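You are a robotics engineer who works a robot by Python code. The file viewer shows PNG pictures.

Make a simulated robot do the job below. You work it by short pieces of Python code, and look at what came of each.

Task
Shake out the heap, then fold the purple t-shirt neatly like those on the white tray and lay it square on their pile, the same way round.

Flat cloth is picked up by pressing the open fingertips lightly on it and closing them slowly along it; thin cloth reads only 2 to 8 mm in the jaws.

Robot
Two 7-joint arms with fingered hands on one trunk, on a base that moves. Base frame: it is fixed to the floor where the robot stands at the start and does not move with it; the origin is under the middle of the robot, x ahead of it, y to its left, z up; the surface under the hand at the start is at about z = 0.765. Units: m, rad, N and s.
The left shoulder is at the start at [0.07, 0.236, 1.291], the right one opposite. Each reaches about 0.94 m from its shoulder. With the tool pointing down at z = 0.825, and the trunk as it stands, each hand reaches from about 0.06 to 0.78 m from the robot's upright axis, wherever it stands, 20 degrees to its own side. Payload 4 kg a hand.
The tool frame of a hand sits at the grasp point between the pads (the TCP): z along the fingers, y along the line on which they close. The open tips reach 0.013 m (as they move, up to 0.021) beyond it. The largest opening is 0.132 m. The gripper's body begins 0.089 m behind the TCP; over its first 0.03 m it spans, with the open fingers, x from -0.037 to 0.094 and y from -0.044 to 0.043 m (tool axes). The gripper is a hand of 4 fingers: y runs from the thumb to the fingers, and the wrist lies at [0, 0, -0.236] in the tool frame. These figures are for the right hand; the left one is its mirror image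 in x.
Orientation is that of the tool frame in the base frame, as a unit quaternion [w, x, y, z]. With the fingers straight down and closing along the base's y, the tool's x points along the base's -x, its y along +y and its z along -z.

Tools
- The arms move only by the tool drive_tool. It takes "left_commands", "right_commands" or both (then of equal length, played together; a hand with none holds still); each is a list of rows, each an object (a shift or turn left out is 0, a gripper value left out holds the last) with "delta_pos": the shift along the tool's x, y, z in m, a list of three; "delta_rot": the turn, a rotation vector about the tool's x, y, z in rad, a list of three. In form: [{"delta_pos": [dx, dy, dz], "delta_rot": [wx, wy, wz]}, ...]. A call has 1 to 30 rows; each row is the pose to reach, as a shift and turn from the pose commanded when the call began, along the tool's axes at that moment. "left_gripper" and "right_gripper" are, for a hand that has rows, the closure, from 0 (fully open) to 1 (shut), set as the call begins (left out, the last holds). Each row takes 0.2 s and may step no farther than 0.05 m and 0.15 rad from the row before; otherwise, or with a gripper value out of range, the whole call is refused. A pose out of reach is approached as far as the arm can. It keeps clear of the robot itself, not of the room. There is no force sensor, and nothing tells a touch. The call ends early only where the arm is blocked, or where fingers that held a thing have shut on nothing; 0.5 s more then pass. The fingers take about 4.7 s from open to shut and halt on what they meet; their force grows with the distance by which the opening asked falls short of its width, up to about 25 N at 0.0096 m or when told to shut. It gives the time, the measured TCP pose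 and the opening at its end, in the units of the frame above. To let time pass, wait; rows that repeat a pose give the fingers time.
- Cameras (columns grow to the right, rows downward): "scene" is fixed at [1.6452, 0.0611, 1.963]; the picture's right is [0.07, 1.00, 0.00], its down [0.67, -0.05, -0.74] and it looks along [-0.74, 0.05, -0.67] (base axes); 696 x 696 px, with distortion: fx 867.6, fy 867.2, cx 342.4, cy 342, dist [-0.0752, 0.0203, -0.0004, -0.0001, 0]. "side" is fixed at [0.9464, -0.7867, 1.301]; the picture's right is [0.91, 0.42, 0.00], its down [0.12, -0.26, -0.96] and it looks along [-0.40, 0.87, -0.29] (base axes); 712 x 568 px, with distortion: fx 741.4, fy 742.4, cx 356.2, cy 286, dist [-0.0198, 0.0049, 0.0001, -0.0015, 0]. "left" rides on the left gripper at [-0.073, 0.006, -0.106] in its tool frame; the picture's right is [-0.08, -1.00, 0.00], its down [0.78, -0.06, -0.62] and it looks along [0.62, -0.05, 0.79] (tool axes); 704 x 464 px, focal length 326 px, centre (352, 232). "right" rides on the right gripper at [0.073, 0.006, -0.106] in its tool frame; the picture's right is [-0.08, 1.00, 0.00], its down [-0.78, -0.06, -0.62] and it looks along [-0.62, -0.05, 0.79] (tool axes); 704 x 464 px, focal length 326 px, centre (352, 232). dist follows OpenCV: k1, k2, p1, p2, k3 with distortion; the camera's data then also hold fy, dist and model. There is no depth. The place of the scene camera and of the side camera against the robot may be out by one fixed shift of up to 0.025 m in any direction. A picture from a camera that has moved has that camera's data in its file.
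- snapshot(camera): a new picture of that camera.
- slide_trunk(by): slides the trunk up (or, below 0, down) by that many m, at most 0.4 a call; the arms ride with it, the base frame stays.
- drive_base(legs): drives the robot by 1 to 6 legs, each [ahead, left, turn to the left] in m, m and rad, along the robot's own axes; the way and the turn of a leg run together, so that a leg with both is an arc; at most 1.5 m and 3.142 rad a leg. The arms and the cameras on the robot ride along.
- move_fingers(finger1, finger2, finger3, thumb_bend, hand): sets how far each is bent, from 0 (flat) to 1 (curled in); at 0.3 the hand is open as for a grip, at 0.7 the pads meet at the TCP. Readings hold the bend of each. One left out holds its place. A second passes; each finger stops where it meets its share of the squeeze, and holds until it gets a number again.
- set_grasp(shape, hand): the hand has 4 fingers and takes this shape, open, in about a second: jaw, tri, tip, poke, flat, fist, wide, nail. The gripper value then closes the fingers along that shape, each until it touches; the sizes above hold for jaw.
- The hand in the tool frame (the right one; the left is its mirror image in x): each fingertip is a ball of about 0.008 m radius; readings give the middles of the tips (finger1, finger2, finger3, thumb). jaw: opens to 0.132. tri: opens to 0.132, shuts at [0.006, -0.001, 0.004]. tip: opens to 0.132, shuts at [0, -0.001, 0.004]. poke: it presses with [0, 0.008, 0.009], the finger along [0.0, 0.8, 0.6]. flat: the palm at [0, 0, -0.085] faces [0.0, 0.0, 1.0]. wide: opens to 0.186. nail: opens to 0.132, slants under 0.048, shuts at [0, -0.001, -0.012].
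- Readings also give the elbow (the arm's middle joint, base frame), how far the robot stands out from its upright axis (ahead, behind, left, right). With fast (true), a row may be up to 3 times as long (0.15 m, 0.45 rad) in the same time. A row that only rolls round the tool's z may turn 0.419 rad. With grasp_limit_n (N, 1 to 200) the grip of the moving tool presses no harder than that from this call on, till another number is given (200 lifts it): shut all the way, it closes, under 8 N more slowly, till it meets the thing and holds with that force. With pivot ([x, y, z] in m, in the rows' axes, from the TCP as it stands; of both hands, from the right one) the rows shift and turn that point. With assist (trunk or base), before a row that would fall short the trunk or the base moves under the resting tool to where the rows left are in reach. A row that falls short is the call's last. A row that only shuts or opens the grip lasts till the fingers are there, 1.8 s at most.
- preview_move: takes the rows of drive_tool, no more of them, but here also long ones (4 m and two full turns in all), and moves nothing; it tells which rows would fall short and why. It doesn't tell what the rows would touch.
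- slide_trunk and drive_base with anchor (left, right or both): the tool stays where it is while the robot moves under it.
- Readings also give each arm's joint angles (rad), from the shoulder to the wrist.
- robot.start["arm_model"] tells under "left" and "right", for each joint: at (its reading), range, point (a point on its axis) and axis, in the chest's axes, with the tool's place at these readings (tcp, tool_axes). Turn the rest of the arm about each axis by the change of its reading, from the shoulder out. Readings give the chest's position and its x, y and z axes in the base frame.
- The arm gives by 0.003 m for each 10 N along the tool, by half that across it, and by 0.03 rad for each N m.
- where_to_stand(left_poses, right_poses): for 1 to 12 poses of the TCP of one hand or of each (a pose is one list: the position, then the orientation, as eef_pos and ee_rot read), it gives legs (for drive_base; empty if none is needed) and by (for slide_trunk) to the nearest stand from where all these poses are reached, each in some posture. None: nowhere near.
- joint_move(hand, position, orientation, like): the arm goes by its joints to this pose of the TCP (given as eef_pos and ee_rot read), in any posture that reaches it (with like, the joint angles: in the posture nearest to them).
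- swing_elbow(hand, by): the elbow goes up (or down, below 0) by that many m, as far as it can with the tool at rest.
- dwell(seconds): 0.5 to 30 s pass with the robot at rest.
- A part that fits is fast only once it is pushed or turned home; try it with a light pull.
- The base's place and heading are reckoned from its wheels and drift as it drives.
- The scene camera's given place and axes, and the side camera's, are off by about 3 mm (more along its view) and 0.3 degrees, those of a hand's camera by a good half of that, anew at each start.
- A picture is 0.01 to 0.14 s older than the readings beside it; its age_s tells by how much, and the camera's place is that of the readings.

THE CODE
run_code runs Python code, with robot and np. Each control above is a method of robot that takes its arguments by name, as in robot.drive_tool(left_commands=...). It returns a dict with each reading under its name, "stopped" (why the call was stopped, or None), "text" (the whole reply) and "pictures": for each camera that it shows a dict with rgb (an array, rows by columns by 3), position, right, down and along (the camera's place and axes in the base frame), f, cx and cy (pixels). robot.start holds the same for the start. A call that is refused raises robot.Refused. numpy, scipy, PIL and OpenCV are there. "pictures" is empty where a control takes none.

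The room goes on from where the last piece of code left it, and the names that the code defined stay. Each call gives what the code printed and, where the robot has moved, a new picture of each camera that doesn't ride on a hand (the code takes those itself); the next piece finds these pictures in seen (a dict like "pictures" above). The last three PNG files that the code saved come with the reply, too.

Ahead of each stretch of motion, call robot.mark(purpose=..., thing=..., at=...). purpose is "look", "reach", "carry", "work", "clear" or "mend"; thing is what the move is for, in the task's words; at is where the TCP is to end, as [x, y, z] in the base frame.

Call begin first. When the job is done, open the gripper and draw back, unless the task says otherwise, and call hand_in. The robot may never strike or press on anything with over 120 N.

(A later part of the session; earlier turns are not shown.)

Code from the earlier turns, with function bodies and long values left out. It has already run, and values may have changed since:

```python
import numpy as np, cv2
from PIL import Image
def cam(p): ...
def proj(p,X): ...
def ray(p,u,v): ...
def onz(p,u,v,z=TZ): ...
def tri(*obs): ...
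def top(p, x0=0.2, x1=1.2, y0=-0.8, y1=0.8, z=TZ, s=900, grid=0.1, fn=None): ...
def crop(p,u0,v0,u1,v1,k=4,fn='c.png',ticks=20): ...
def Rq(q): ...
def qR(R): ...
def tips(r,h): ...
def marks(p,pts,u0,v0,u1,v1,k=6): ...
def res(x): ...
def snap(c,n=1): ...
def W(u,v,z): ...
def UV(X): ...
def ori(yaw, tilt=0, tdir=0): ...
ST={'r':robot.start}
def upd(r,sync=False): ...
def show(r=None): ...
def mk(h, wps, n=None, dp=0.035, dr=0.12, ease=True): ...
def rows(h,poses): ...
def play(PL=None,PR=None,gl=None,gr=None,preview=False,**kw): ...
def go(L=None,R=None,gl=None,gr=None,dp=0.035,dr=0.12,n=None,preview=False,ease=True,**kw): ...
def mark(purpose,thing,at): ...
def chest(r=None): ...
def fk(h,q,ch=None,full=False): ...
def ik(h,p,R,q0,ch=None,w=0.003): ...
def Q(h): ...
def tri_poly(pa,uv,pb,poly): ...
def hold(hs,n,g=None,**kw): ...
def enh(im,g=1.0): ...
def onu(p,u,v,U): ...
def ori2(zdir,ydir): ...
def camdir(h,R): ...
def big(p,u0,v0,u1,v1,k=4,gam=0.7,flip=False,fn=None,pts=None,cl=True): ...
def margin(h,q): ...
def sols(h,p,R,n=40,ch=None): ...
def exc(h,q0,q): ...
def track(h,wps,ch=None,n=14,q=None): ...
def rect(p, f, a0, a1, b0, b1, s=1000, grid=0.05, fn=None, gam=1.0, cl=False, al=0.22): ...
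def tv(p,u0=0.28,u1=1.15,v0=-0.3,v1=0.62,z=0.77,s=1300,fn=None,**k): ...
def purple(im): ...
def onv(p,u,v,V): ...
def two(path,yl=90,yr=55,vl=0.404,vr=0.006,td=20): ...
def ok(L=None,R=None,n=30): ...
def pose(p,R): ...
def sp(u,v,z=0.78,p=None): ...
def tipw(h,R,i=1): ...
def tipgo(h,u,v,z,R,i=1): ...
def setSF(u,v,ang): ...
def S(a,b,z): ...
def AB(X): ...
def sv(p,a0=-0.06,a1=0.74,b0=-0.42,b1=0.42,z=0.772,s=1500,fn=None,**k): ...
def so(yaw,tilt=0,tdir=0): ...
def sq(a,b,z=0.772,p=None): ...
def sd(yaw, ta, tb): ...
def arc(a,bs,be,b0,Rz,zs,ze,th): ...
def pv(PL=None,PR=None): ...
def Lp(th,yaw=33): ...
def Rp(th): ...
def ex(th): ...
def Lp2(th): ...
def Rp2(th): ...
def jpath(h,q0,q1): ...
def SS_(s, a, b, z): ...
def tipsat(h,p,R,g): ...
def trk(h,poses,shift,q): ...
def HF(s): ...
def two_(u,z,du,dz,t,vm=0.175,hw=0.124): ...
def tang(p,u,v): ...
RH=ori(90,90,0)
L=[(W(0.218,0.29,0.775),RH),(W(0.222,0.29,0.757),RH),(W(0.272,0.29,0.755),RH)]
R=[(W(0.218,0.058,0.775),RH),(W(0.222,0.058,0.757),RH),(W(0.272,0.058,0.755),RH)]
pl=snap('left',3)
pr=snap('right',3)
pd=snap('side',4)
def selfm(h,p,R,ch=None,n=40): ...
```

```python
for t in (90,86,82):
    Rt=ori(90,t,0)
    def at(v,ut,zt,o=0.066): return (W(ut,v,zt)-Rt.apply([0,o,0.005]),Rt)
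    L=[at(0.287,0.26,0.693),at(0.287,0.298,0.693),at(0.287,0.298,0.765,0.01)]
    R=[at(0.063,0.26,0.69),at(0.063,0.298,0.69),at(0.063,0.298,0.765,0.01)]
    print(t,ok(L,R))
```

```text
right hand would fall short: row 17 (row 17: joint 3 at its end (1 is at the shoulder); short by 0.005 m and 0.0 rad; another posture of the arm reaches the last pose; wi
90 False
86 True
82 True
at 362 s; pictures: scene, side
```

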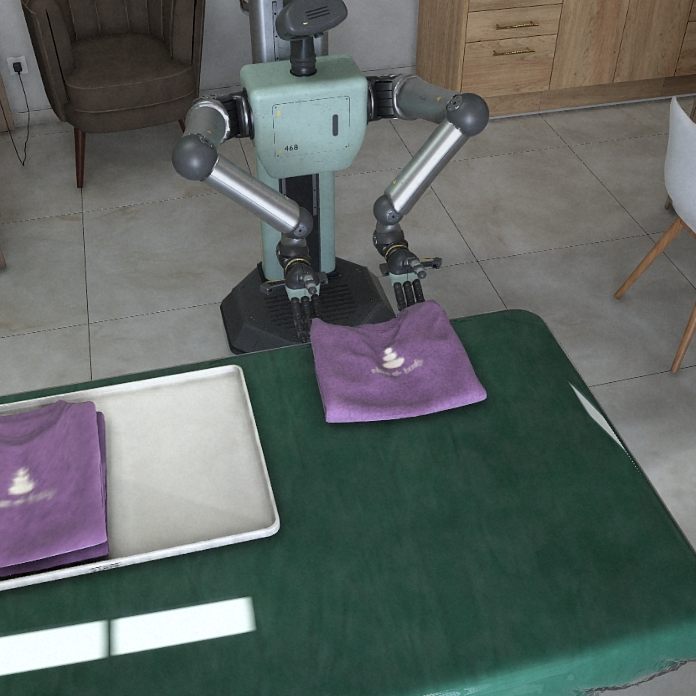

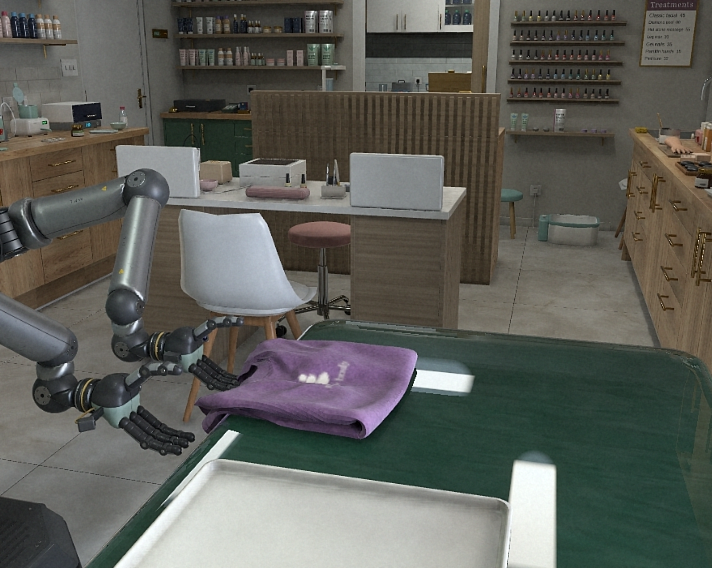

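```python
Rt=ori(90,85.5,0)
def at(v,ut,zt,o=0.066): return (W(ut,v,zt)-Rt.apply([0,o,0.005]),Rt)
L=[at(0.287,0.255,0.694),at(0.287,0.284,0.695)];R=[at(0.065,0.255,0.691),at(0.065,0.284,0.691)]
if ok(L,R): r=go(L,R,dp=0.012)
show()
for h in ['left','right']:print([UV(t) for t in tips(ST['r'],h)])
pl=snap('left',4);pr=snap('right',4)
Image.fromarray(np.vstack([big(pl,120,20,480,320,3,0.5),big(pr,260,20,620,320,3,0.5)])).save('a.png')
```

```text
t 364.3 stopped None base [-0.489, 0.093, 0.183] trunk [-0.411, 0.529]
left uvz [0.2779 0.2862 0.7631] z [ 1.  -0.  -0.1] y [-0.1  0.  -1. ] open 0.1166 q [2.059, 0.162, -2.543, 1.82, -0.525, -1.189, -0.096] elb [-0.08  0.45  1.07]
right uvz [0.2795 0.0653 0.7583] z [ 1.    0.   -0.09] y [-0.09  0.   -1.  ] open 0.1156 q [2.042, 0.192, -2.55, 1.829, -0.525, -1.227, -0.098] elb [-0.07 -0.1   1.07]
[array([0.2769, 0.3098, 0.6958]), array([0.2768, 0.2861, 0.6966]), array([0.2766, 0.2628, 0.6969]), array([0.2881, 0.2857, 0.831 ])]
[array([0.2786, 0.0422, 0.6924]), array([0.2781, 0.0659, 0.6912]), array([0.2787, 0.0888, 0.6916]), array([0.2892, 0.0643, 0.8251])]
at 364 s; pictures: scene, side, a.png
```

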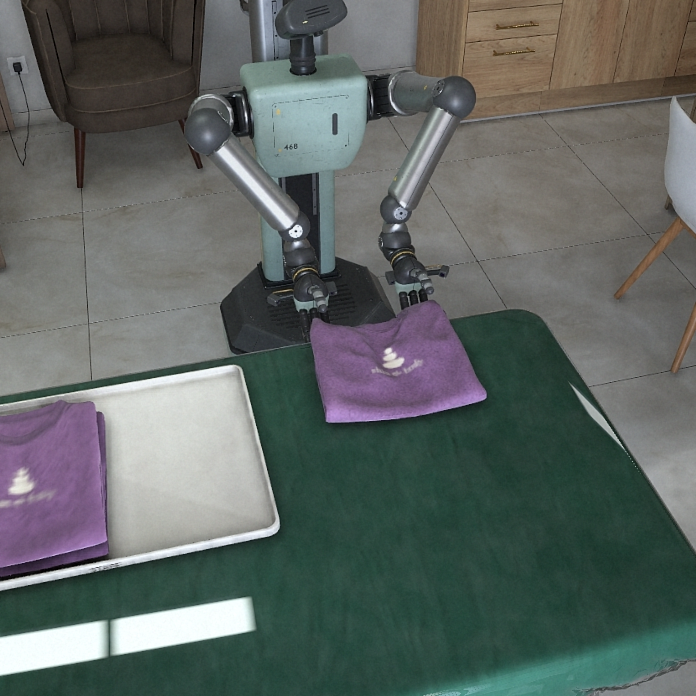

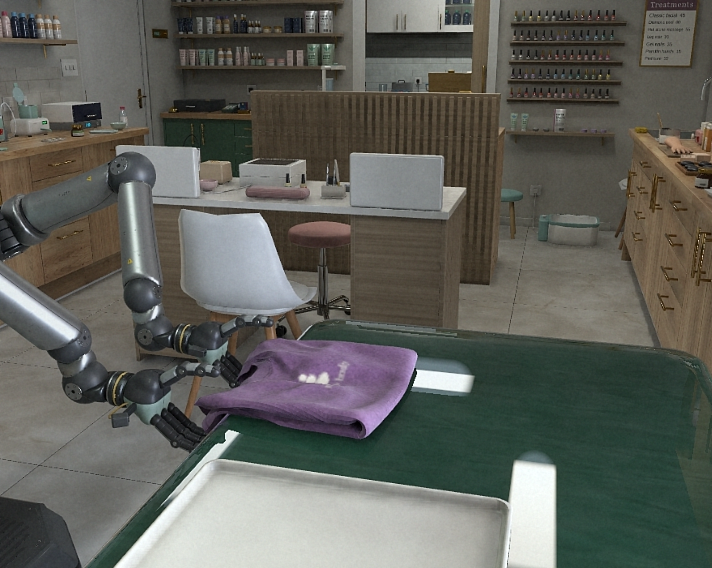

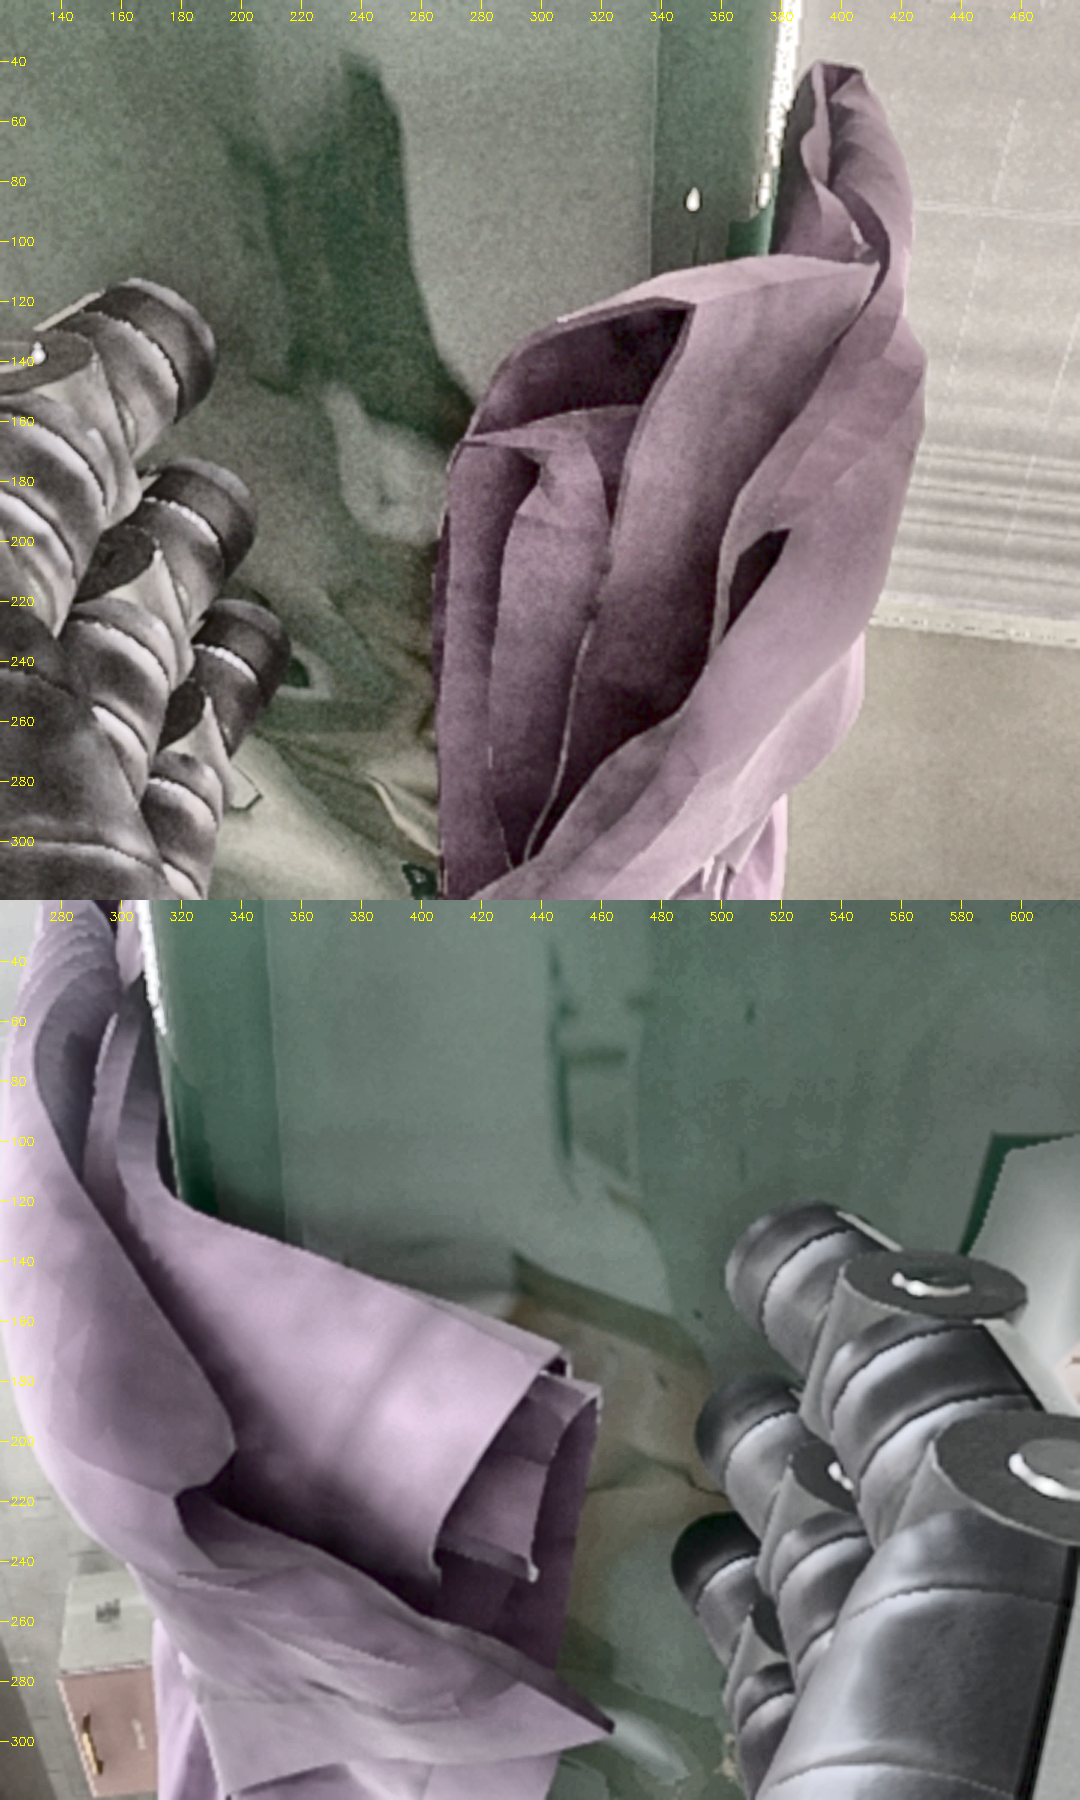

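```python
L=[at(0.287,0.2775,0.697),at(0.287,0.279,0.712),at(0.287,0.282,0.728)];R=[at(0.067,0.279,0.693),at(0.067,0.280,0.706),at(0.067,0.282,0.720)]
if ok(L,R): r=go(L,R,dp=0.006)
show()
for h in ['left','right']:print([UV(t) for t in tips(ST['r'],h)])
pl=snap('left',4);pr=snap('right',4)
Image.fromarray(np.vstack([big(pl,100,40,420,300,3,0.5),big(pr,280,40,600,300,3,0.5)])).save('a.png')
```

```text
t 366.4 stopped None base [-0.4885, 0.0931, 0.183] trunk [-0.411, 0.529]
left uvz [0.2828 0.2868 0.7945] z [ 1.    0.   -0.08] y [-0.08  0.   -1.  ] open 0.1163 q [2.096, 0.227, -2.482, 1.847, -0.522, -1.185, -0.176] elb [-0.09  0.47  1.08]
right uvz [0.2825 0.0664 0.786 ] z [ 1.   -0.   -0.08] y [-0.08  0.   -1.  ] open 0.1159 q [2.089, 0.227, -2.503, 1.857, -0.571, -1.21, -0.108] elb [-0.08 -0.12  1.08]
[array([0.2821, 0.3096, 0.7285]), array([0.2834, 0.2871, 0.7285]), array([0.2831, 0.2633, 0.7284]), array([0.2915, 0.2864, 0.8626])]
[array([0.2822, 0.0432, 0.7201]), array([0.2844, 0.0659, 0.7197]), array([0.2825, 0.089 , 0.7199]), array([0.2919, 0.0659, 0.8537])]
at 366 s; pictures: scene, side, a.png
```

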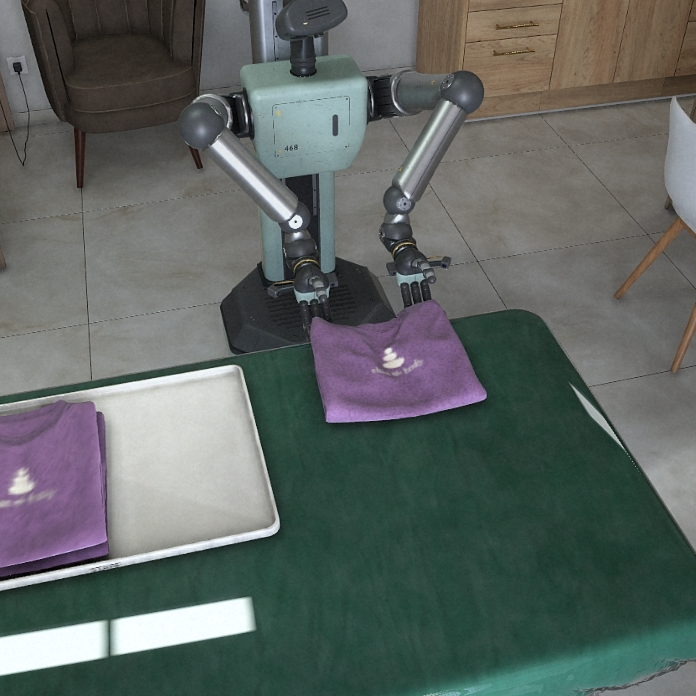

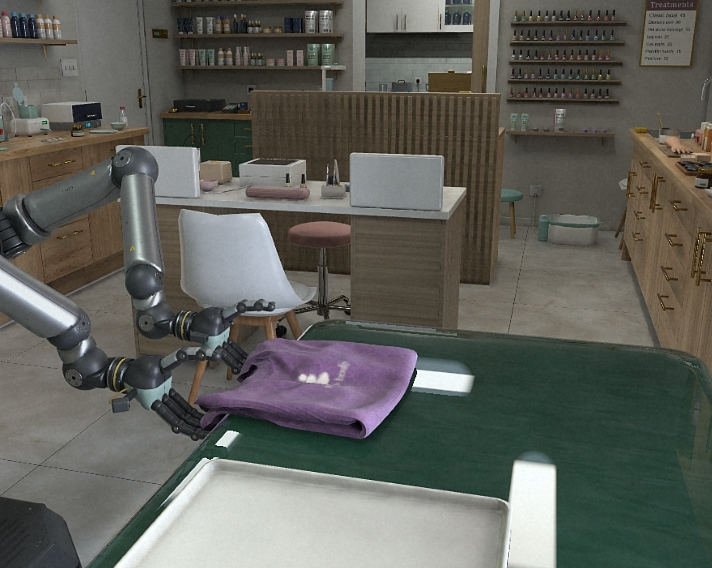

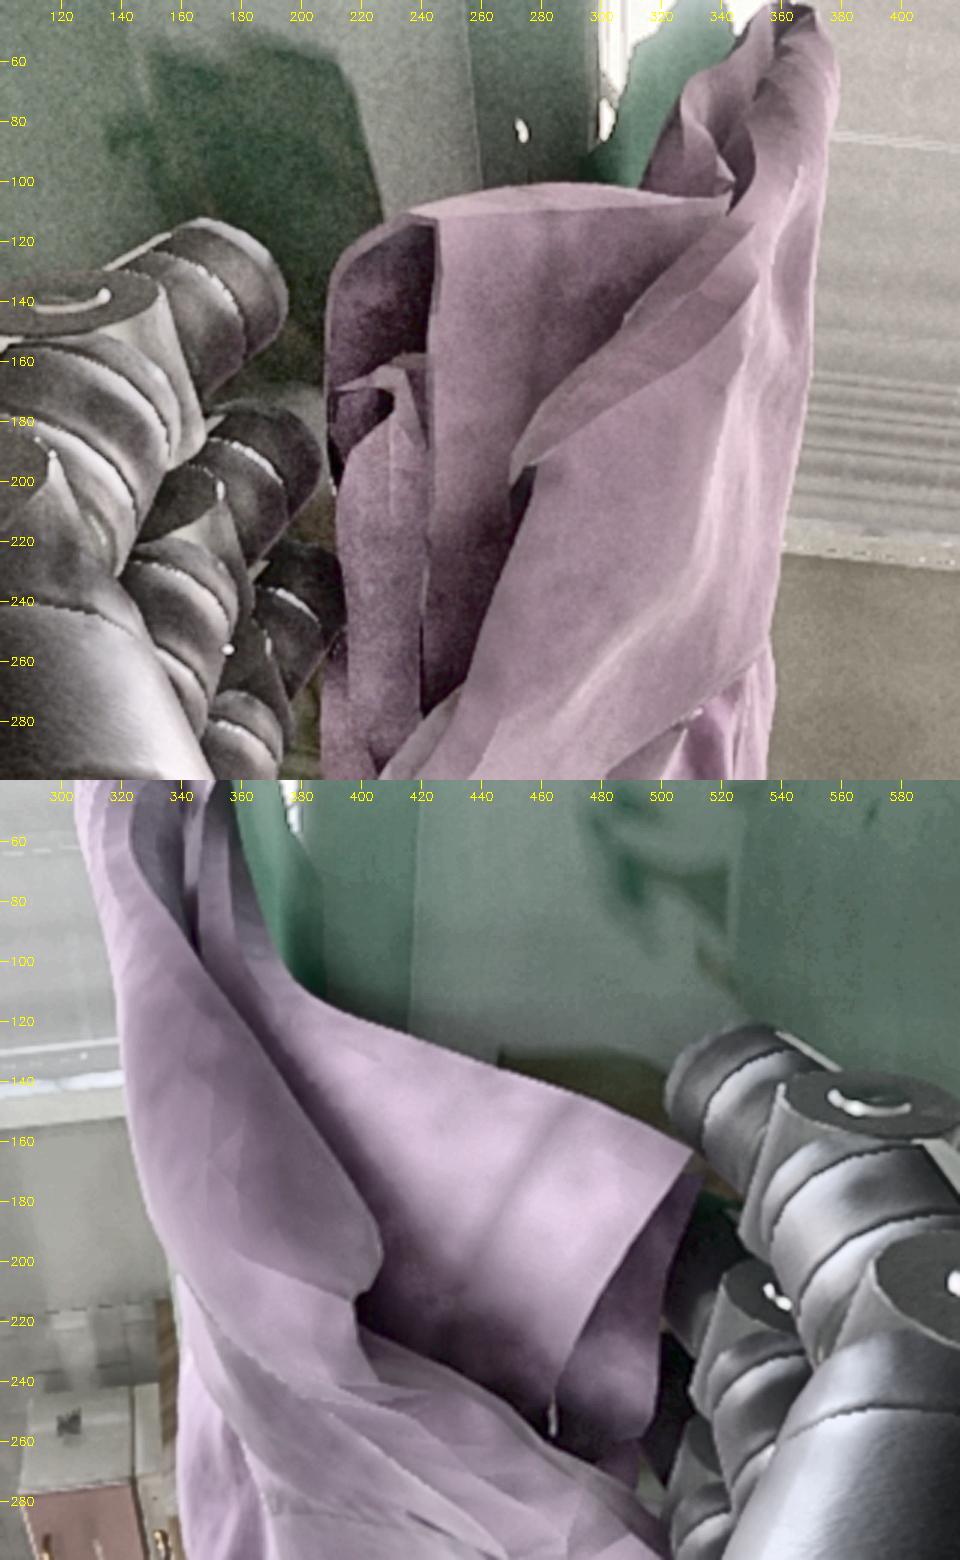

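```python
L=[at(0.287,0.288,0.742,0.052),at(0.287,0.296,0.757,0.036)];R=[at(0.067,0.287,0.738,0.052),at(0.067,0.296,0.757,0.036)]
if ok(L,R): r=go(L,R,n=10,ease=False,gl=0.58,gr=0.58)
show()
for h in ['left','right']:print([UV(t) for t in tips(ST['r'],h)])
pl=snap('left',4);pr=snap('right',4);pd=snap('side',3)
Image.fromarray(np.vstack([big(pl,190,40,510,300,3,0.5),big(pr,190,40,510,300,3,0.5)])).save('a.png')
big(pd,150,320,310,460,7,0.7,fn='c.png');
```

```text
t 368.9 stopped None base [-0.4885, 0.0931, 0.183] trunk [-0.411, 0.529]
left uvz [0.2937 0.2866 0.7937] z [ 1.   -0.   -0.08] y [-0.08 -0.   -1.  ] open 0.0554 q [2.063, 0.265, -2.461, 1.813, -0.414, -1.175, -0.321] elb [-0.08  0.49  1.07]
right uvz [0.2936 0.0661 0.7936] z [ 1.    0.   -0.07] y [-0.07  0.   -1.  ] open 0.0547 q [2.072, 0.279, -2.471, 1.831, -0.461, -1.192, -0.271] elb [-0.08 -0.13  1.07]
[array([0.296 , 0.3095, 0.7574]), array([0.2965, 0.2865, 0.7584]), array([0.2957, 0.2636, 0.7586]), array([0.3008, 0.2871, 0.8318])]
[array([0.2967, 0.0435, 0.7579]), array([0.2956, 0.0662, 0.7573]), array([0.2962, 0.0894, 0.7567]), array([0.3004, 0.066 , 0.8309])]
at 369 s; pictures: scene, side, a.png, c.png
```

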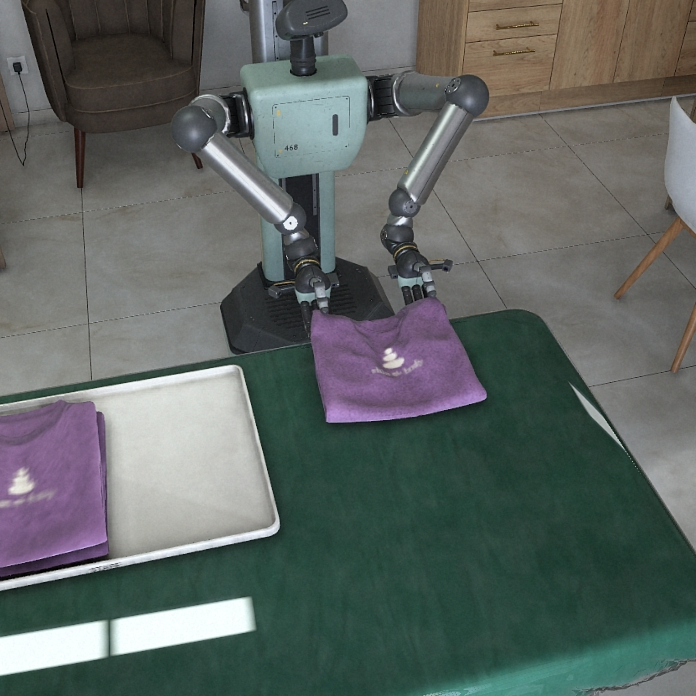

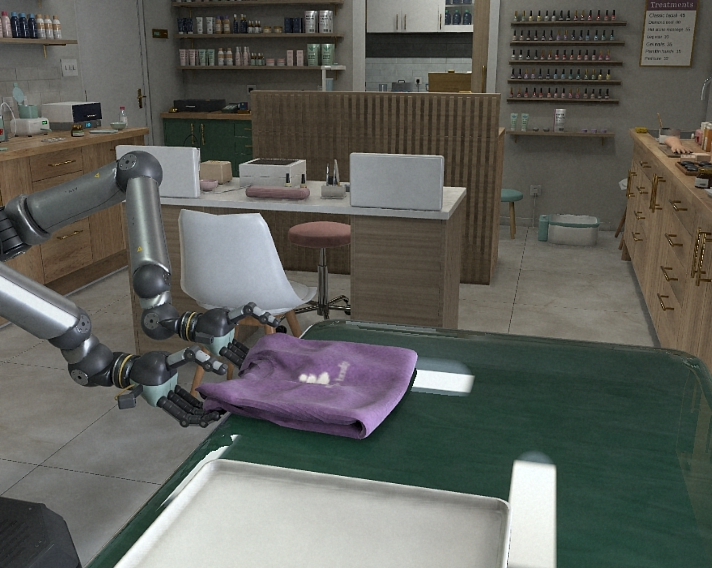

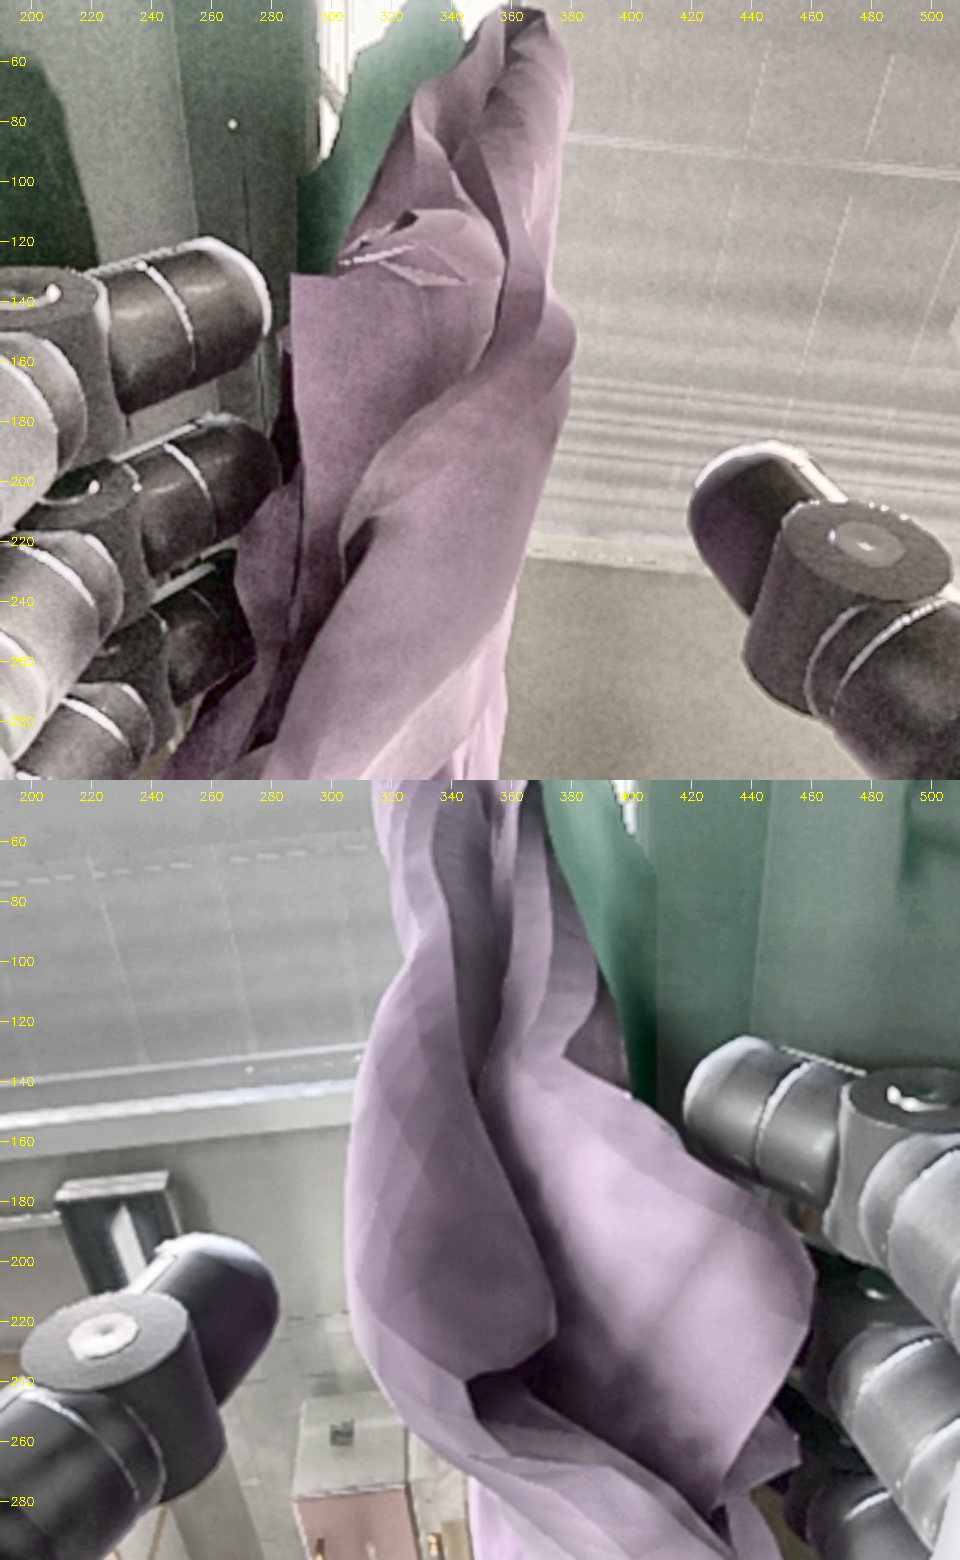

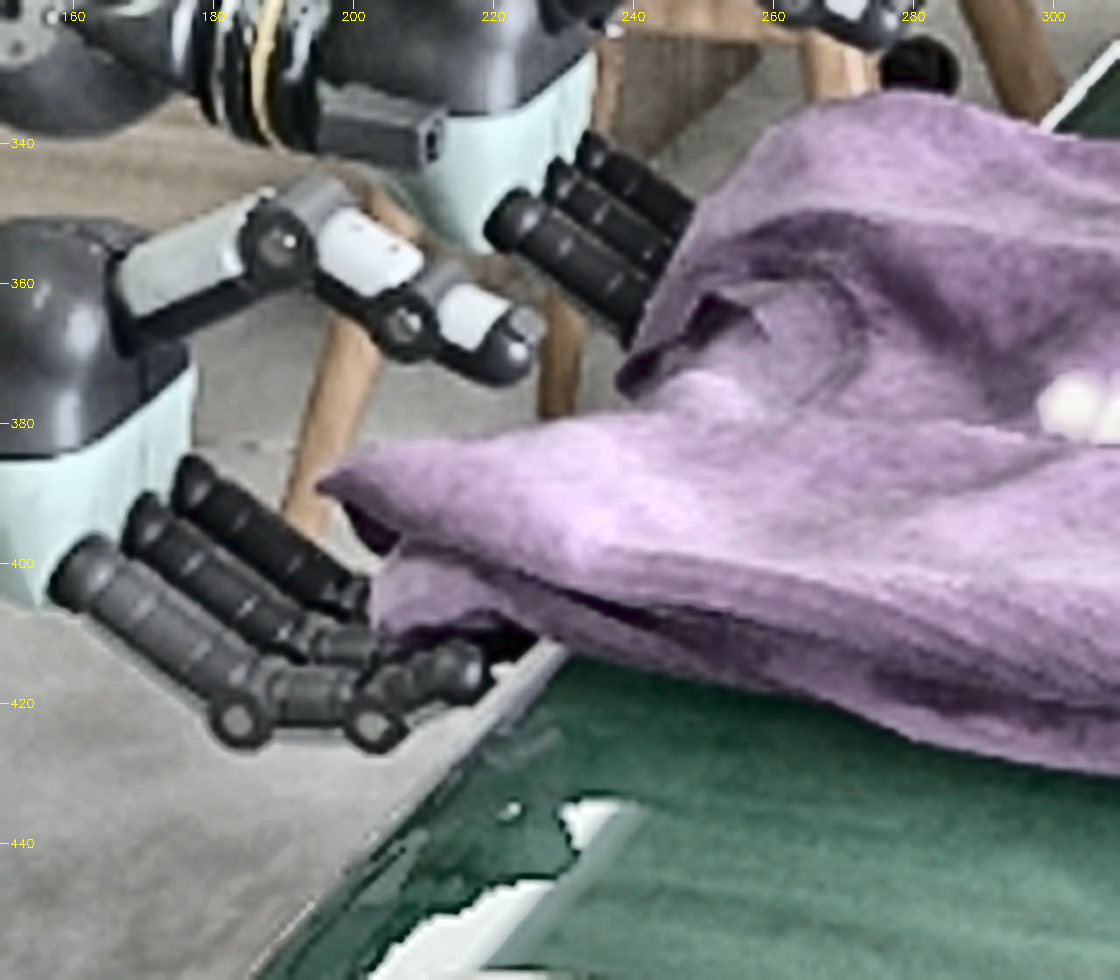

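```python
L=[at(0.288,0.303,0.765,0.027),at(0.288,0.311,0.772,0.014)];R=[at(0.066,0.302,0.764,0.027),at(0.066,0.309,0.771,0.014)]
if ok(L,R):
    r=go(L,R,n=8,ease=False,gl=0.87,gr=0.87)
    for h in ['left','right']:
        r=robot.move_fingers(finger2=0.8,thumb_bend=0.8,hand=h);upd(r)
show()
for h in ['left','right']:print(r[h+'_bend'],[UV(t) for t in tips(ST['r'],h)])
pl=snap('left',4);pr=snap('right',4);pd=snap('side',3)
Image.fromarray(np.vstack([big(pl,190,40,510,340,3,0.5),big(pr,190,40,510,340,3,0.5)])).save('a.png')
big(pd,150,320,310,460,7,0.7,fn='c.png');
```

```text
t 373.0 stopped None base [-0.4885, 0.0931, 0.183] trunk [-0.411, 0.529]
left uvz [0.3035 0.2872 0.7903] z [ 1.   -0.   -0.08] y [-0.08 -0.   -1.  ] open 0.0177 q [2.033, 0.283, -2.456, 1.772, -0.325, -1.154, -0.419] elb [-0.08  0.49  1.06]
right uvz [0.3034 0.0658 0.7873] z [ 1.    0.   -0.07] y [-0.07  0.   -1.  ] open 0.0177 q [2.047, 0.279, -2.487, 1.787, -0.374, -1.175, -0.344] elb [-0.08 -0.13  1.06]
[0.67, 0.67, 0.68, 0.68] [array([0.3065, 0.311 , 0.7766]), array([0.3063, 0.2868, 0.7773]), array([0.3074, 0.2643, 0.7784]), array([0.3063, 0.2873, 0.7998])]
[0.66, 0.66, 0.67, 0.68] [array([0.3081, 0.0431, 0.773 ]), array([0.3073, 0.0656, 0.7725]), array([0.3064, 0.0888, 0.7727]), array([0.3058, 0.0653, 0.7969])]
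at 373 s; pictures: scene, side, a.png, c.png
```

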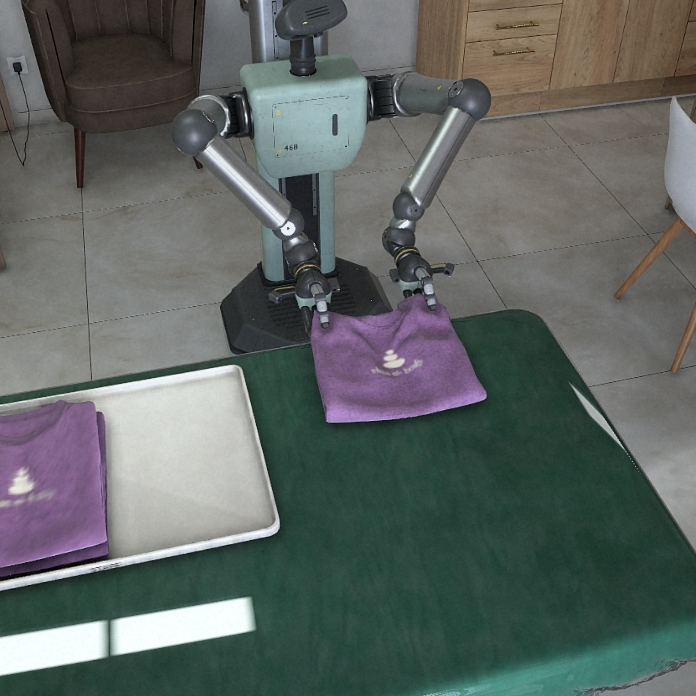

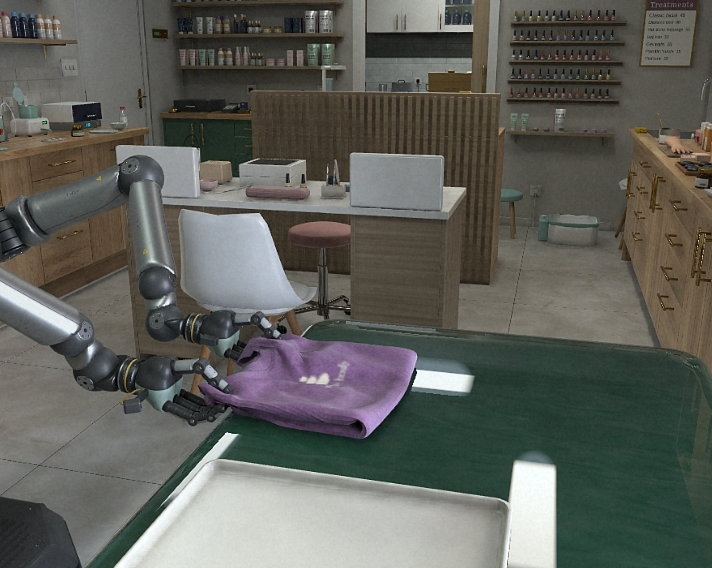

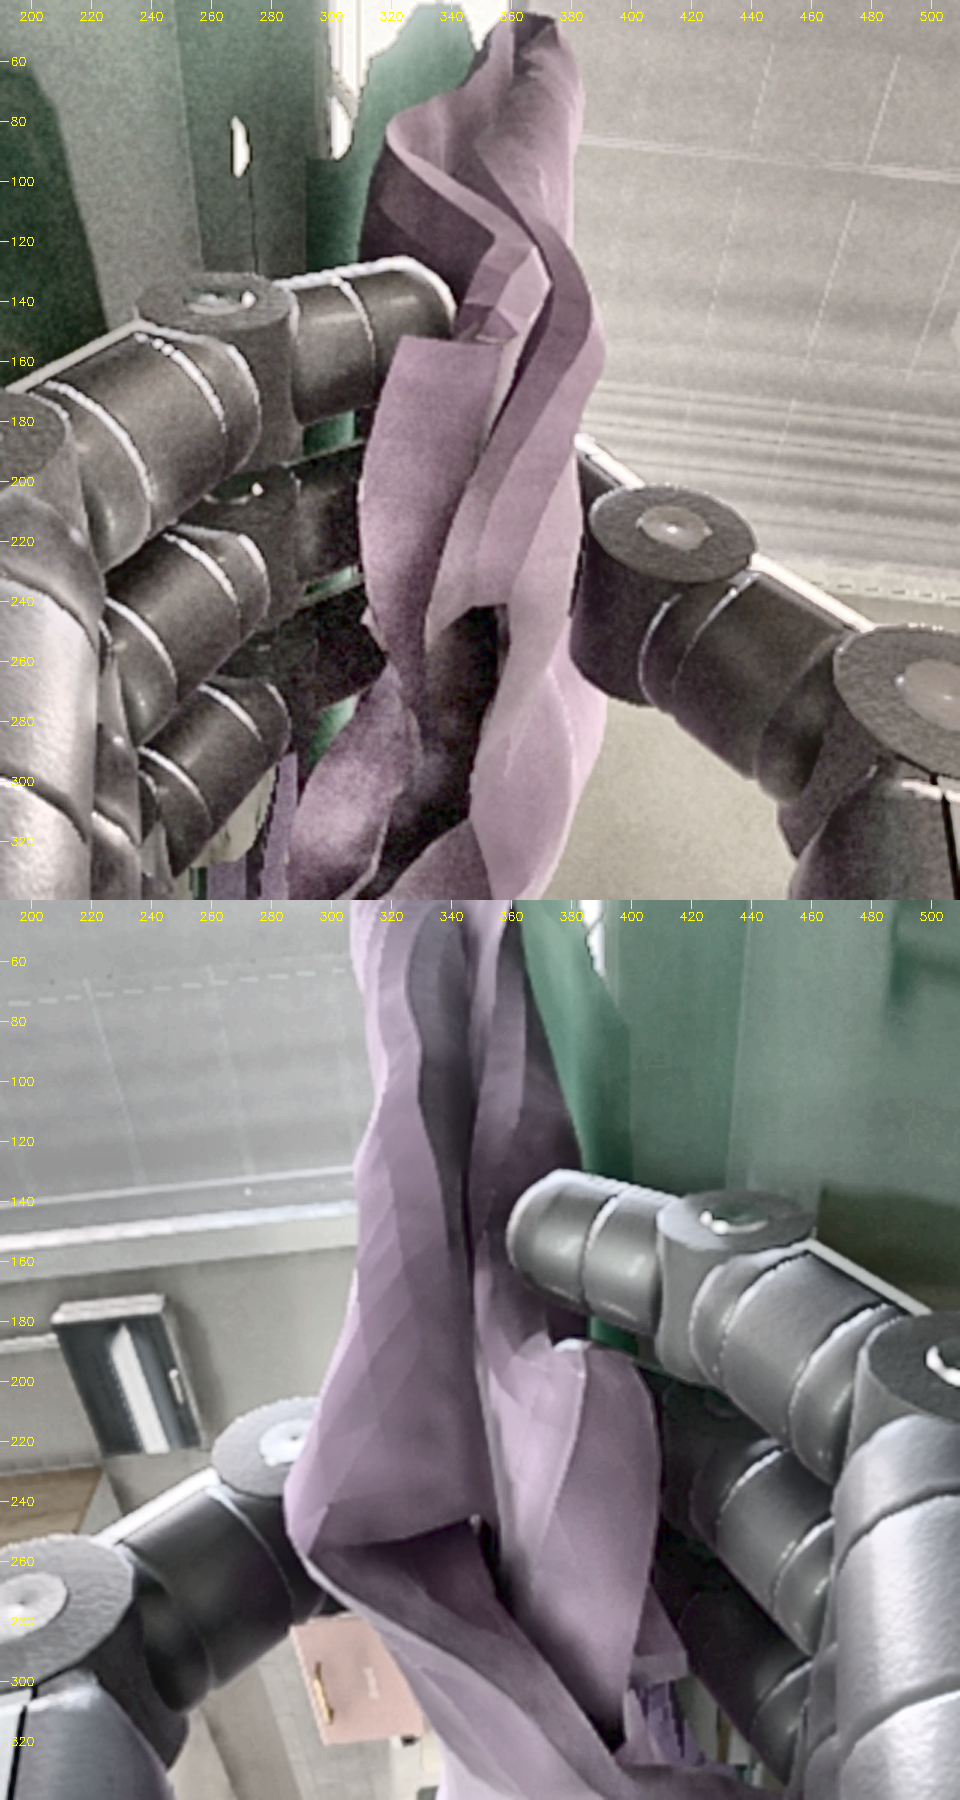

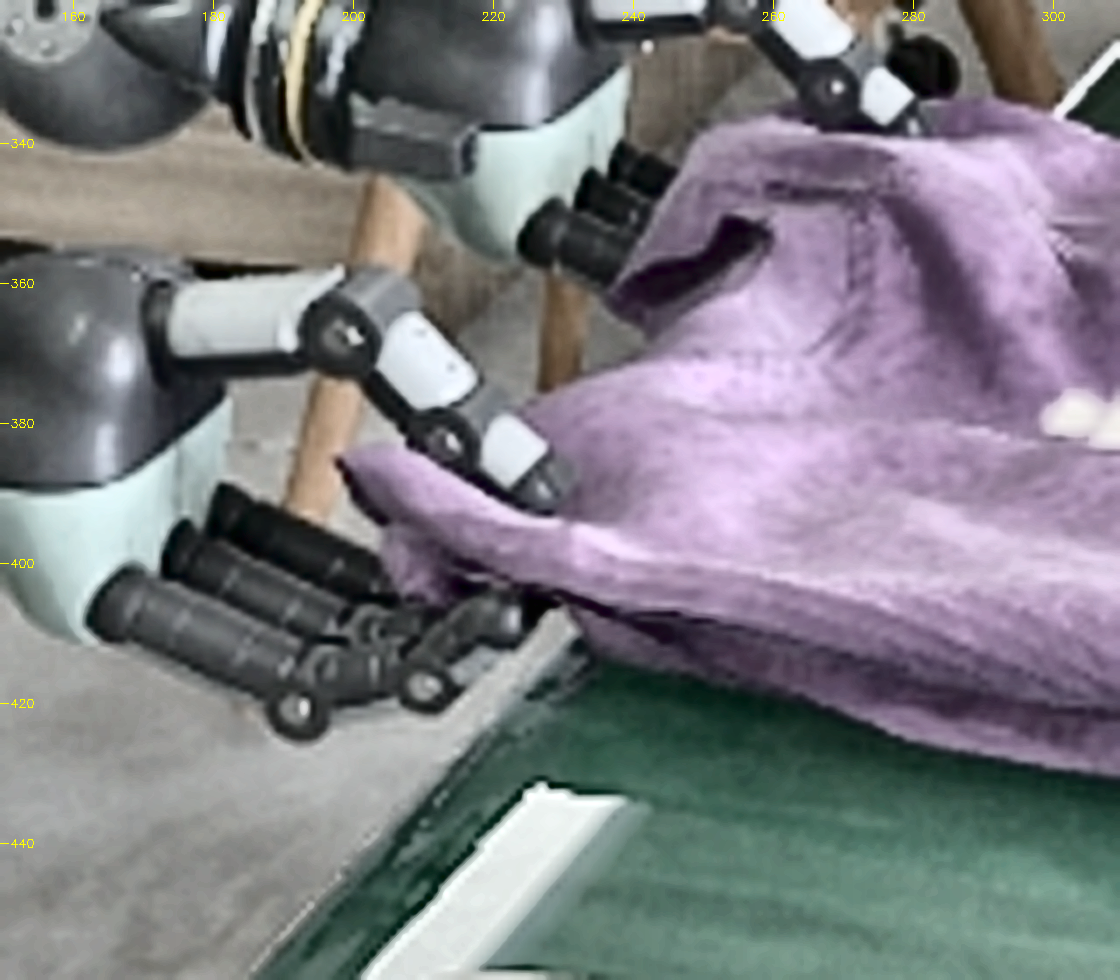

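```python
def campose(h,p,R,ref):
    p0=np.array(ST['r'][h+'_eef_pos']);R0=Rq(ST['r'][h+'_ee_rot']);M=R*R0.inv();d=dict(ref)
    d['position']=p+M.apply(np.array(ref['position'])-p0)
    for k_ in ('right','down','along'): d[k_]=M.apply(np.array(ref[k_]))
    return d
cl=campose('left',W(0.2205,0.2889,0.8051),ori(60,85,0),pl);cr=campose('right',W(0.2199,0.0538,0.8055),ori(120,85,0),pr)
print('chrome foot',UV(onz(cr,680,212,0.02)),UV(onz(cl,218,375,0.02)))
print('wood foot',UV(onz(cr,655,355,0.0)),UV(onz(cl,5,255,0.0)))
L=[(W(0.32,0.287,0.82),ori(90,83,0)),(W(0.43,0.287,0.93),ori(90,70,0))];R=[(W(0.32,0.066,0.818),ori(90,83,0)),(W(0.43,0.066,0.93),ori(90,70,0))]
print(ok(L,R))
Image.fromarray(np.vstack([enh(pl['rgb']),enh(pr['rgb'])])).save('a.png')
```

```text
chrome foot [0.6048 0.04   0.02  ] [ 0.5629 -0.3339  0.02  ]
wood foot [0.4112 0.2677 0.    ] [0.5253 0.2606 0.    ]
True
at 373 s; pictures: scene, side, a.png
```

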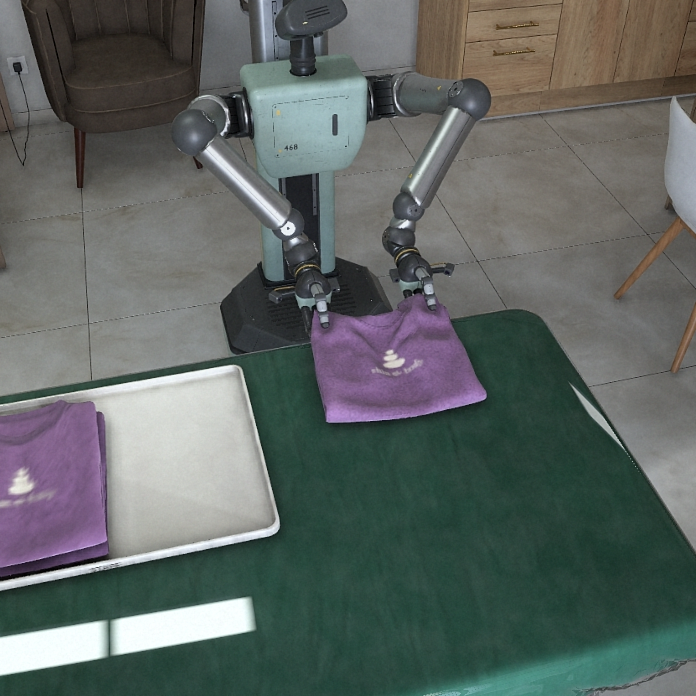

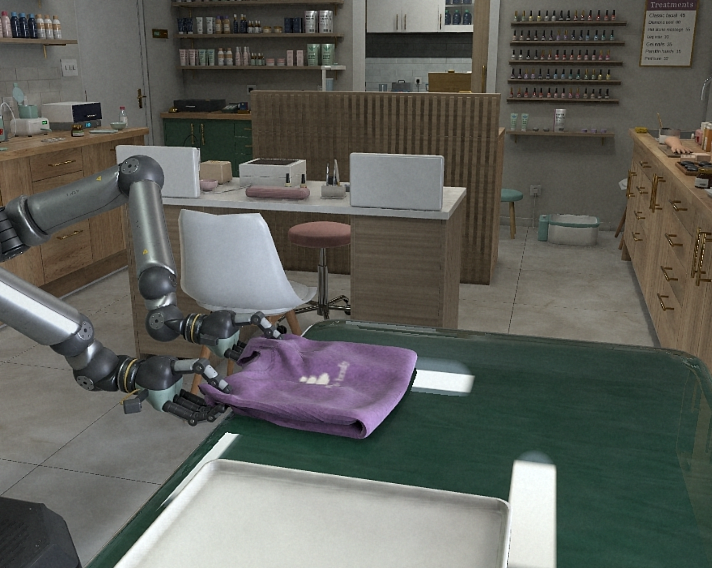

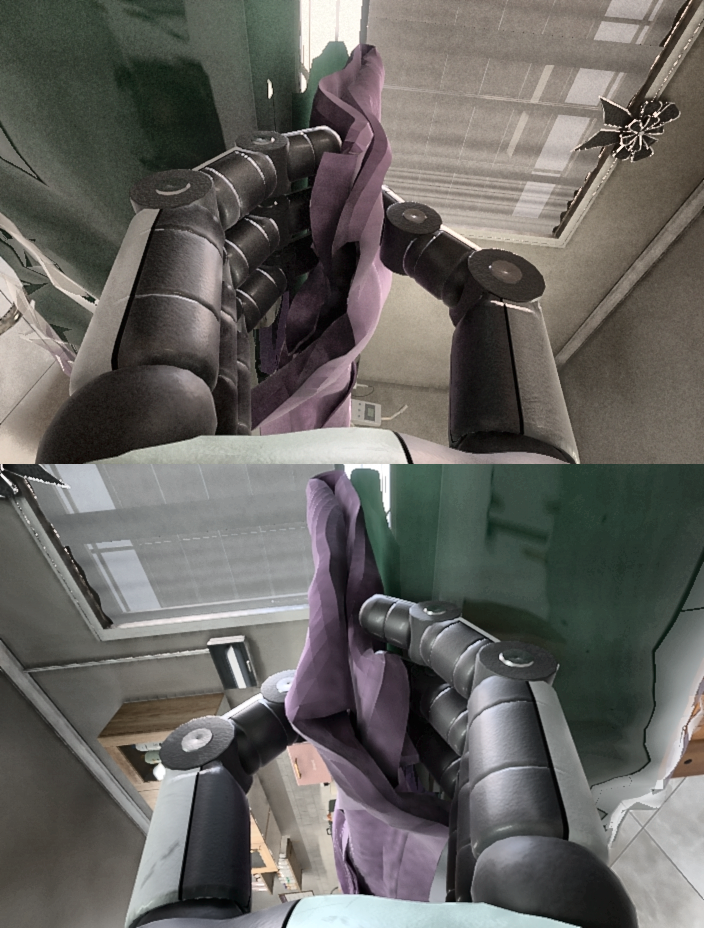

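```python
L=[(W(0.315,0.287,0.82),ori(90,83,0)),(W(0.42,0.288,0.94),ori(90,70,0))];R=[(W(0.315,0.066,0.818),ori(90,83,0)),(W(0.42,0.065,0.94),ori(90,70,0))]
if ok(L,R):
    mark('carry','purple t-shirt',W(0.45,-0.44,0.83))
    r=go(L,R,dp=0.018)
    pd=snap('side',1);A=big(pd,160,200,460,470,3,0.7)
    r=robot.slide_trunk(by=0.2);upd(r,True)
show()
for h in ['left','right']:print(r[h+'_bend'],r[h+'_opening'])
ps=snap('scene',3);pd=snap('side',3);pl=snap('left',1);pr=snap('right',1)
Image.fromarray(np.hstack([A,big(pd,160,130,460,400,3,0.7)])).save('b.png')
big(ps,280,200,520,420,4,0.7,fn='a.png')
Image.fromarray(np.vstack([pl['rgb'],pr['rgb']])).save('c.png')
```

```text
t 379.5 stopped None base [-0.4885, 0.0931, 0.183] trunk [-0.611, 0.329]
left uvz [0.4214 0.2881 1.1392] z [ 0.94  0.   -0.34] y [-0.34 -0.   -0.94] open 0.0177 q [2.063, 0.274, -2.035, 1.187, -0.682, -0.419, -0.688] elb [-0.09  0.48  1.28]
right uvz [0.4206 0.0642 1.1388] z [ 0.94  0.   -0.34] y [-0.34  0.   -0.94] open 0.018 q [2.063, 0.319, -2.023, 1.227, -0.696, -0.45, -0.688] elb [-0.08 -0.14  1.28]
[0.66, 0.65, 0.66, 0.69] 0.0177
[0.65, 0.65, 0.65, 0.69] 0.018
at 380 s; pictures: scene, side, b.png, a.png, c.png
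```

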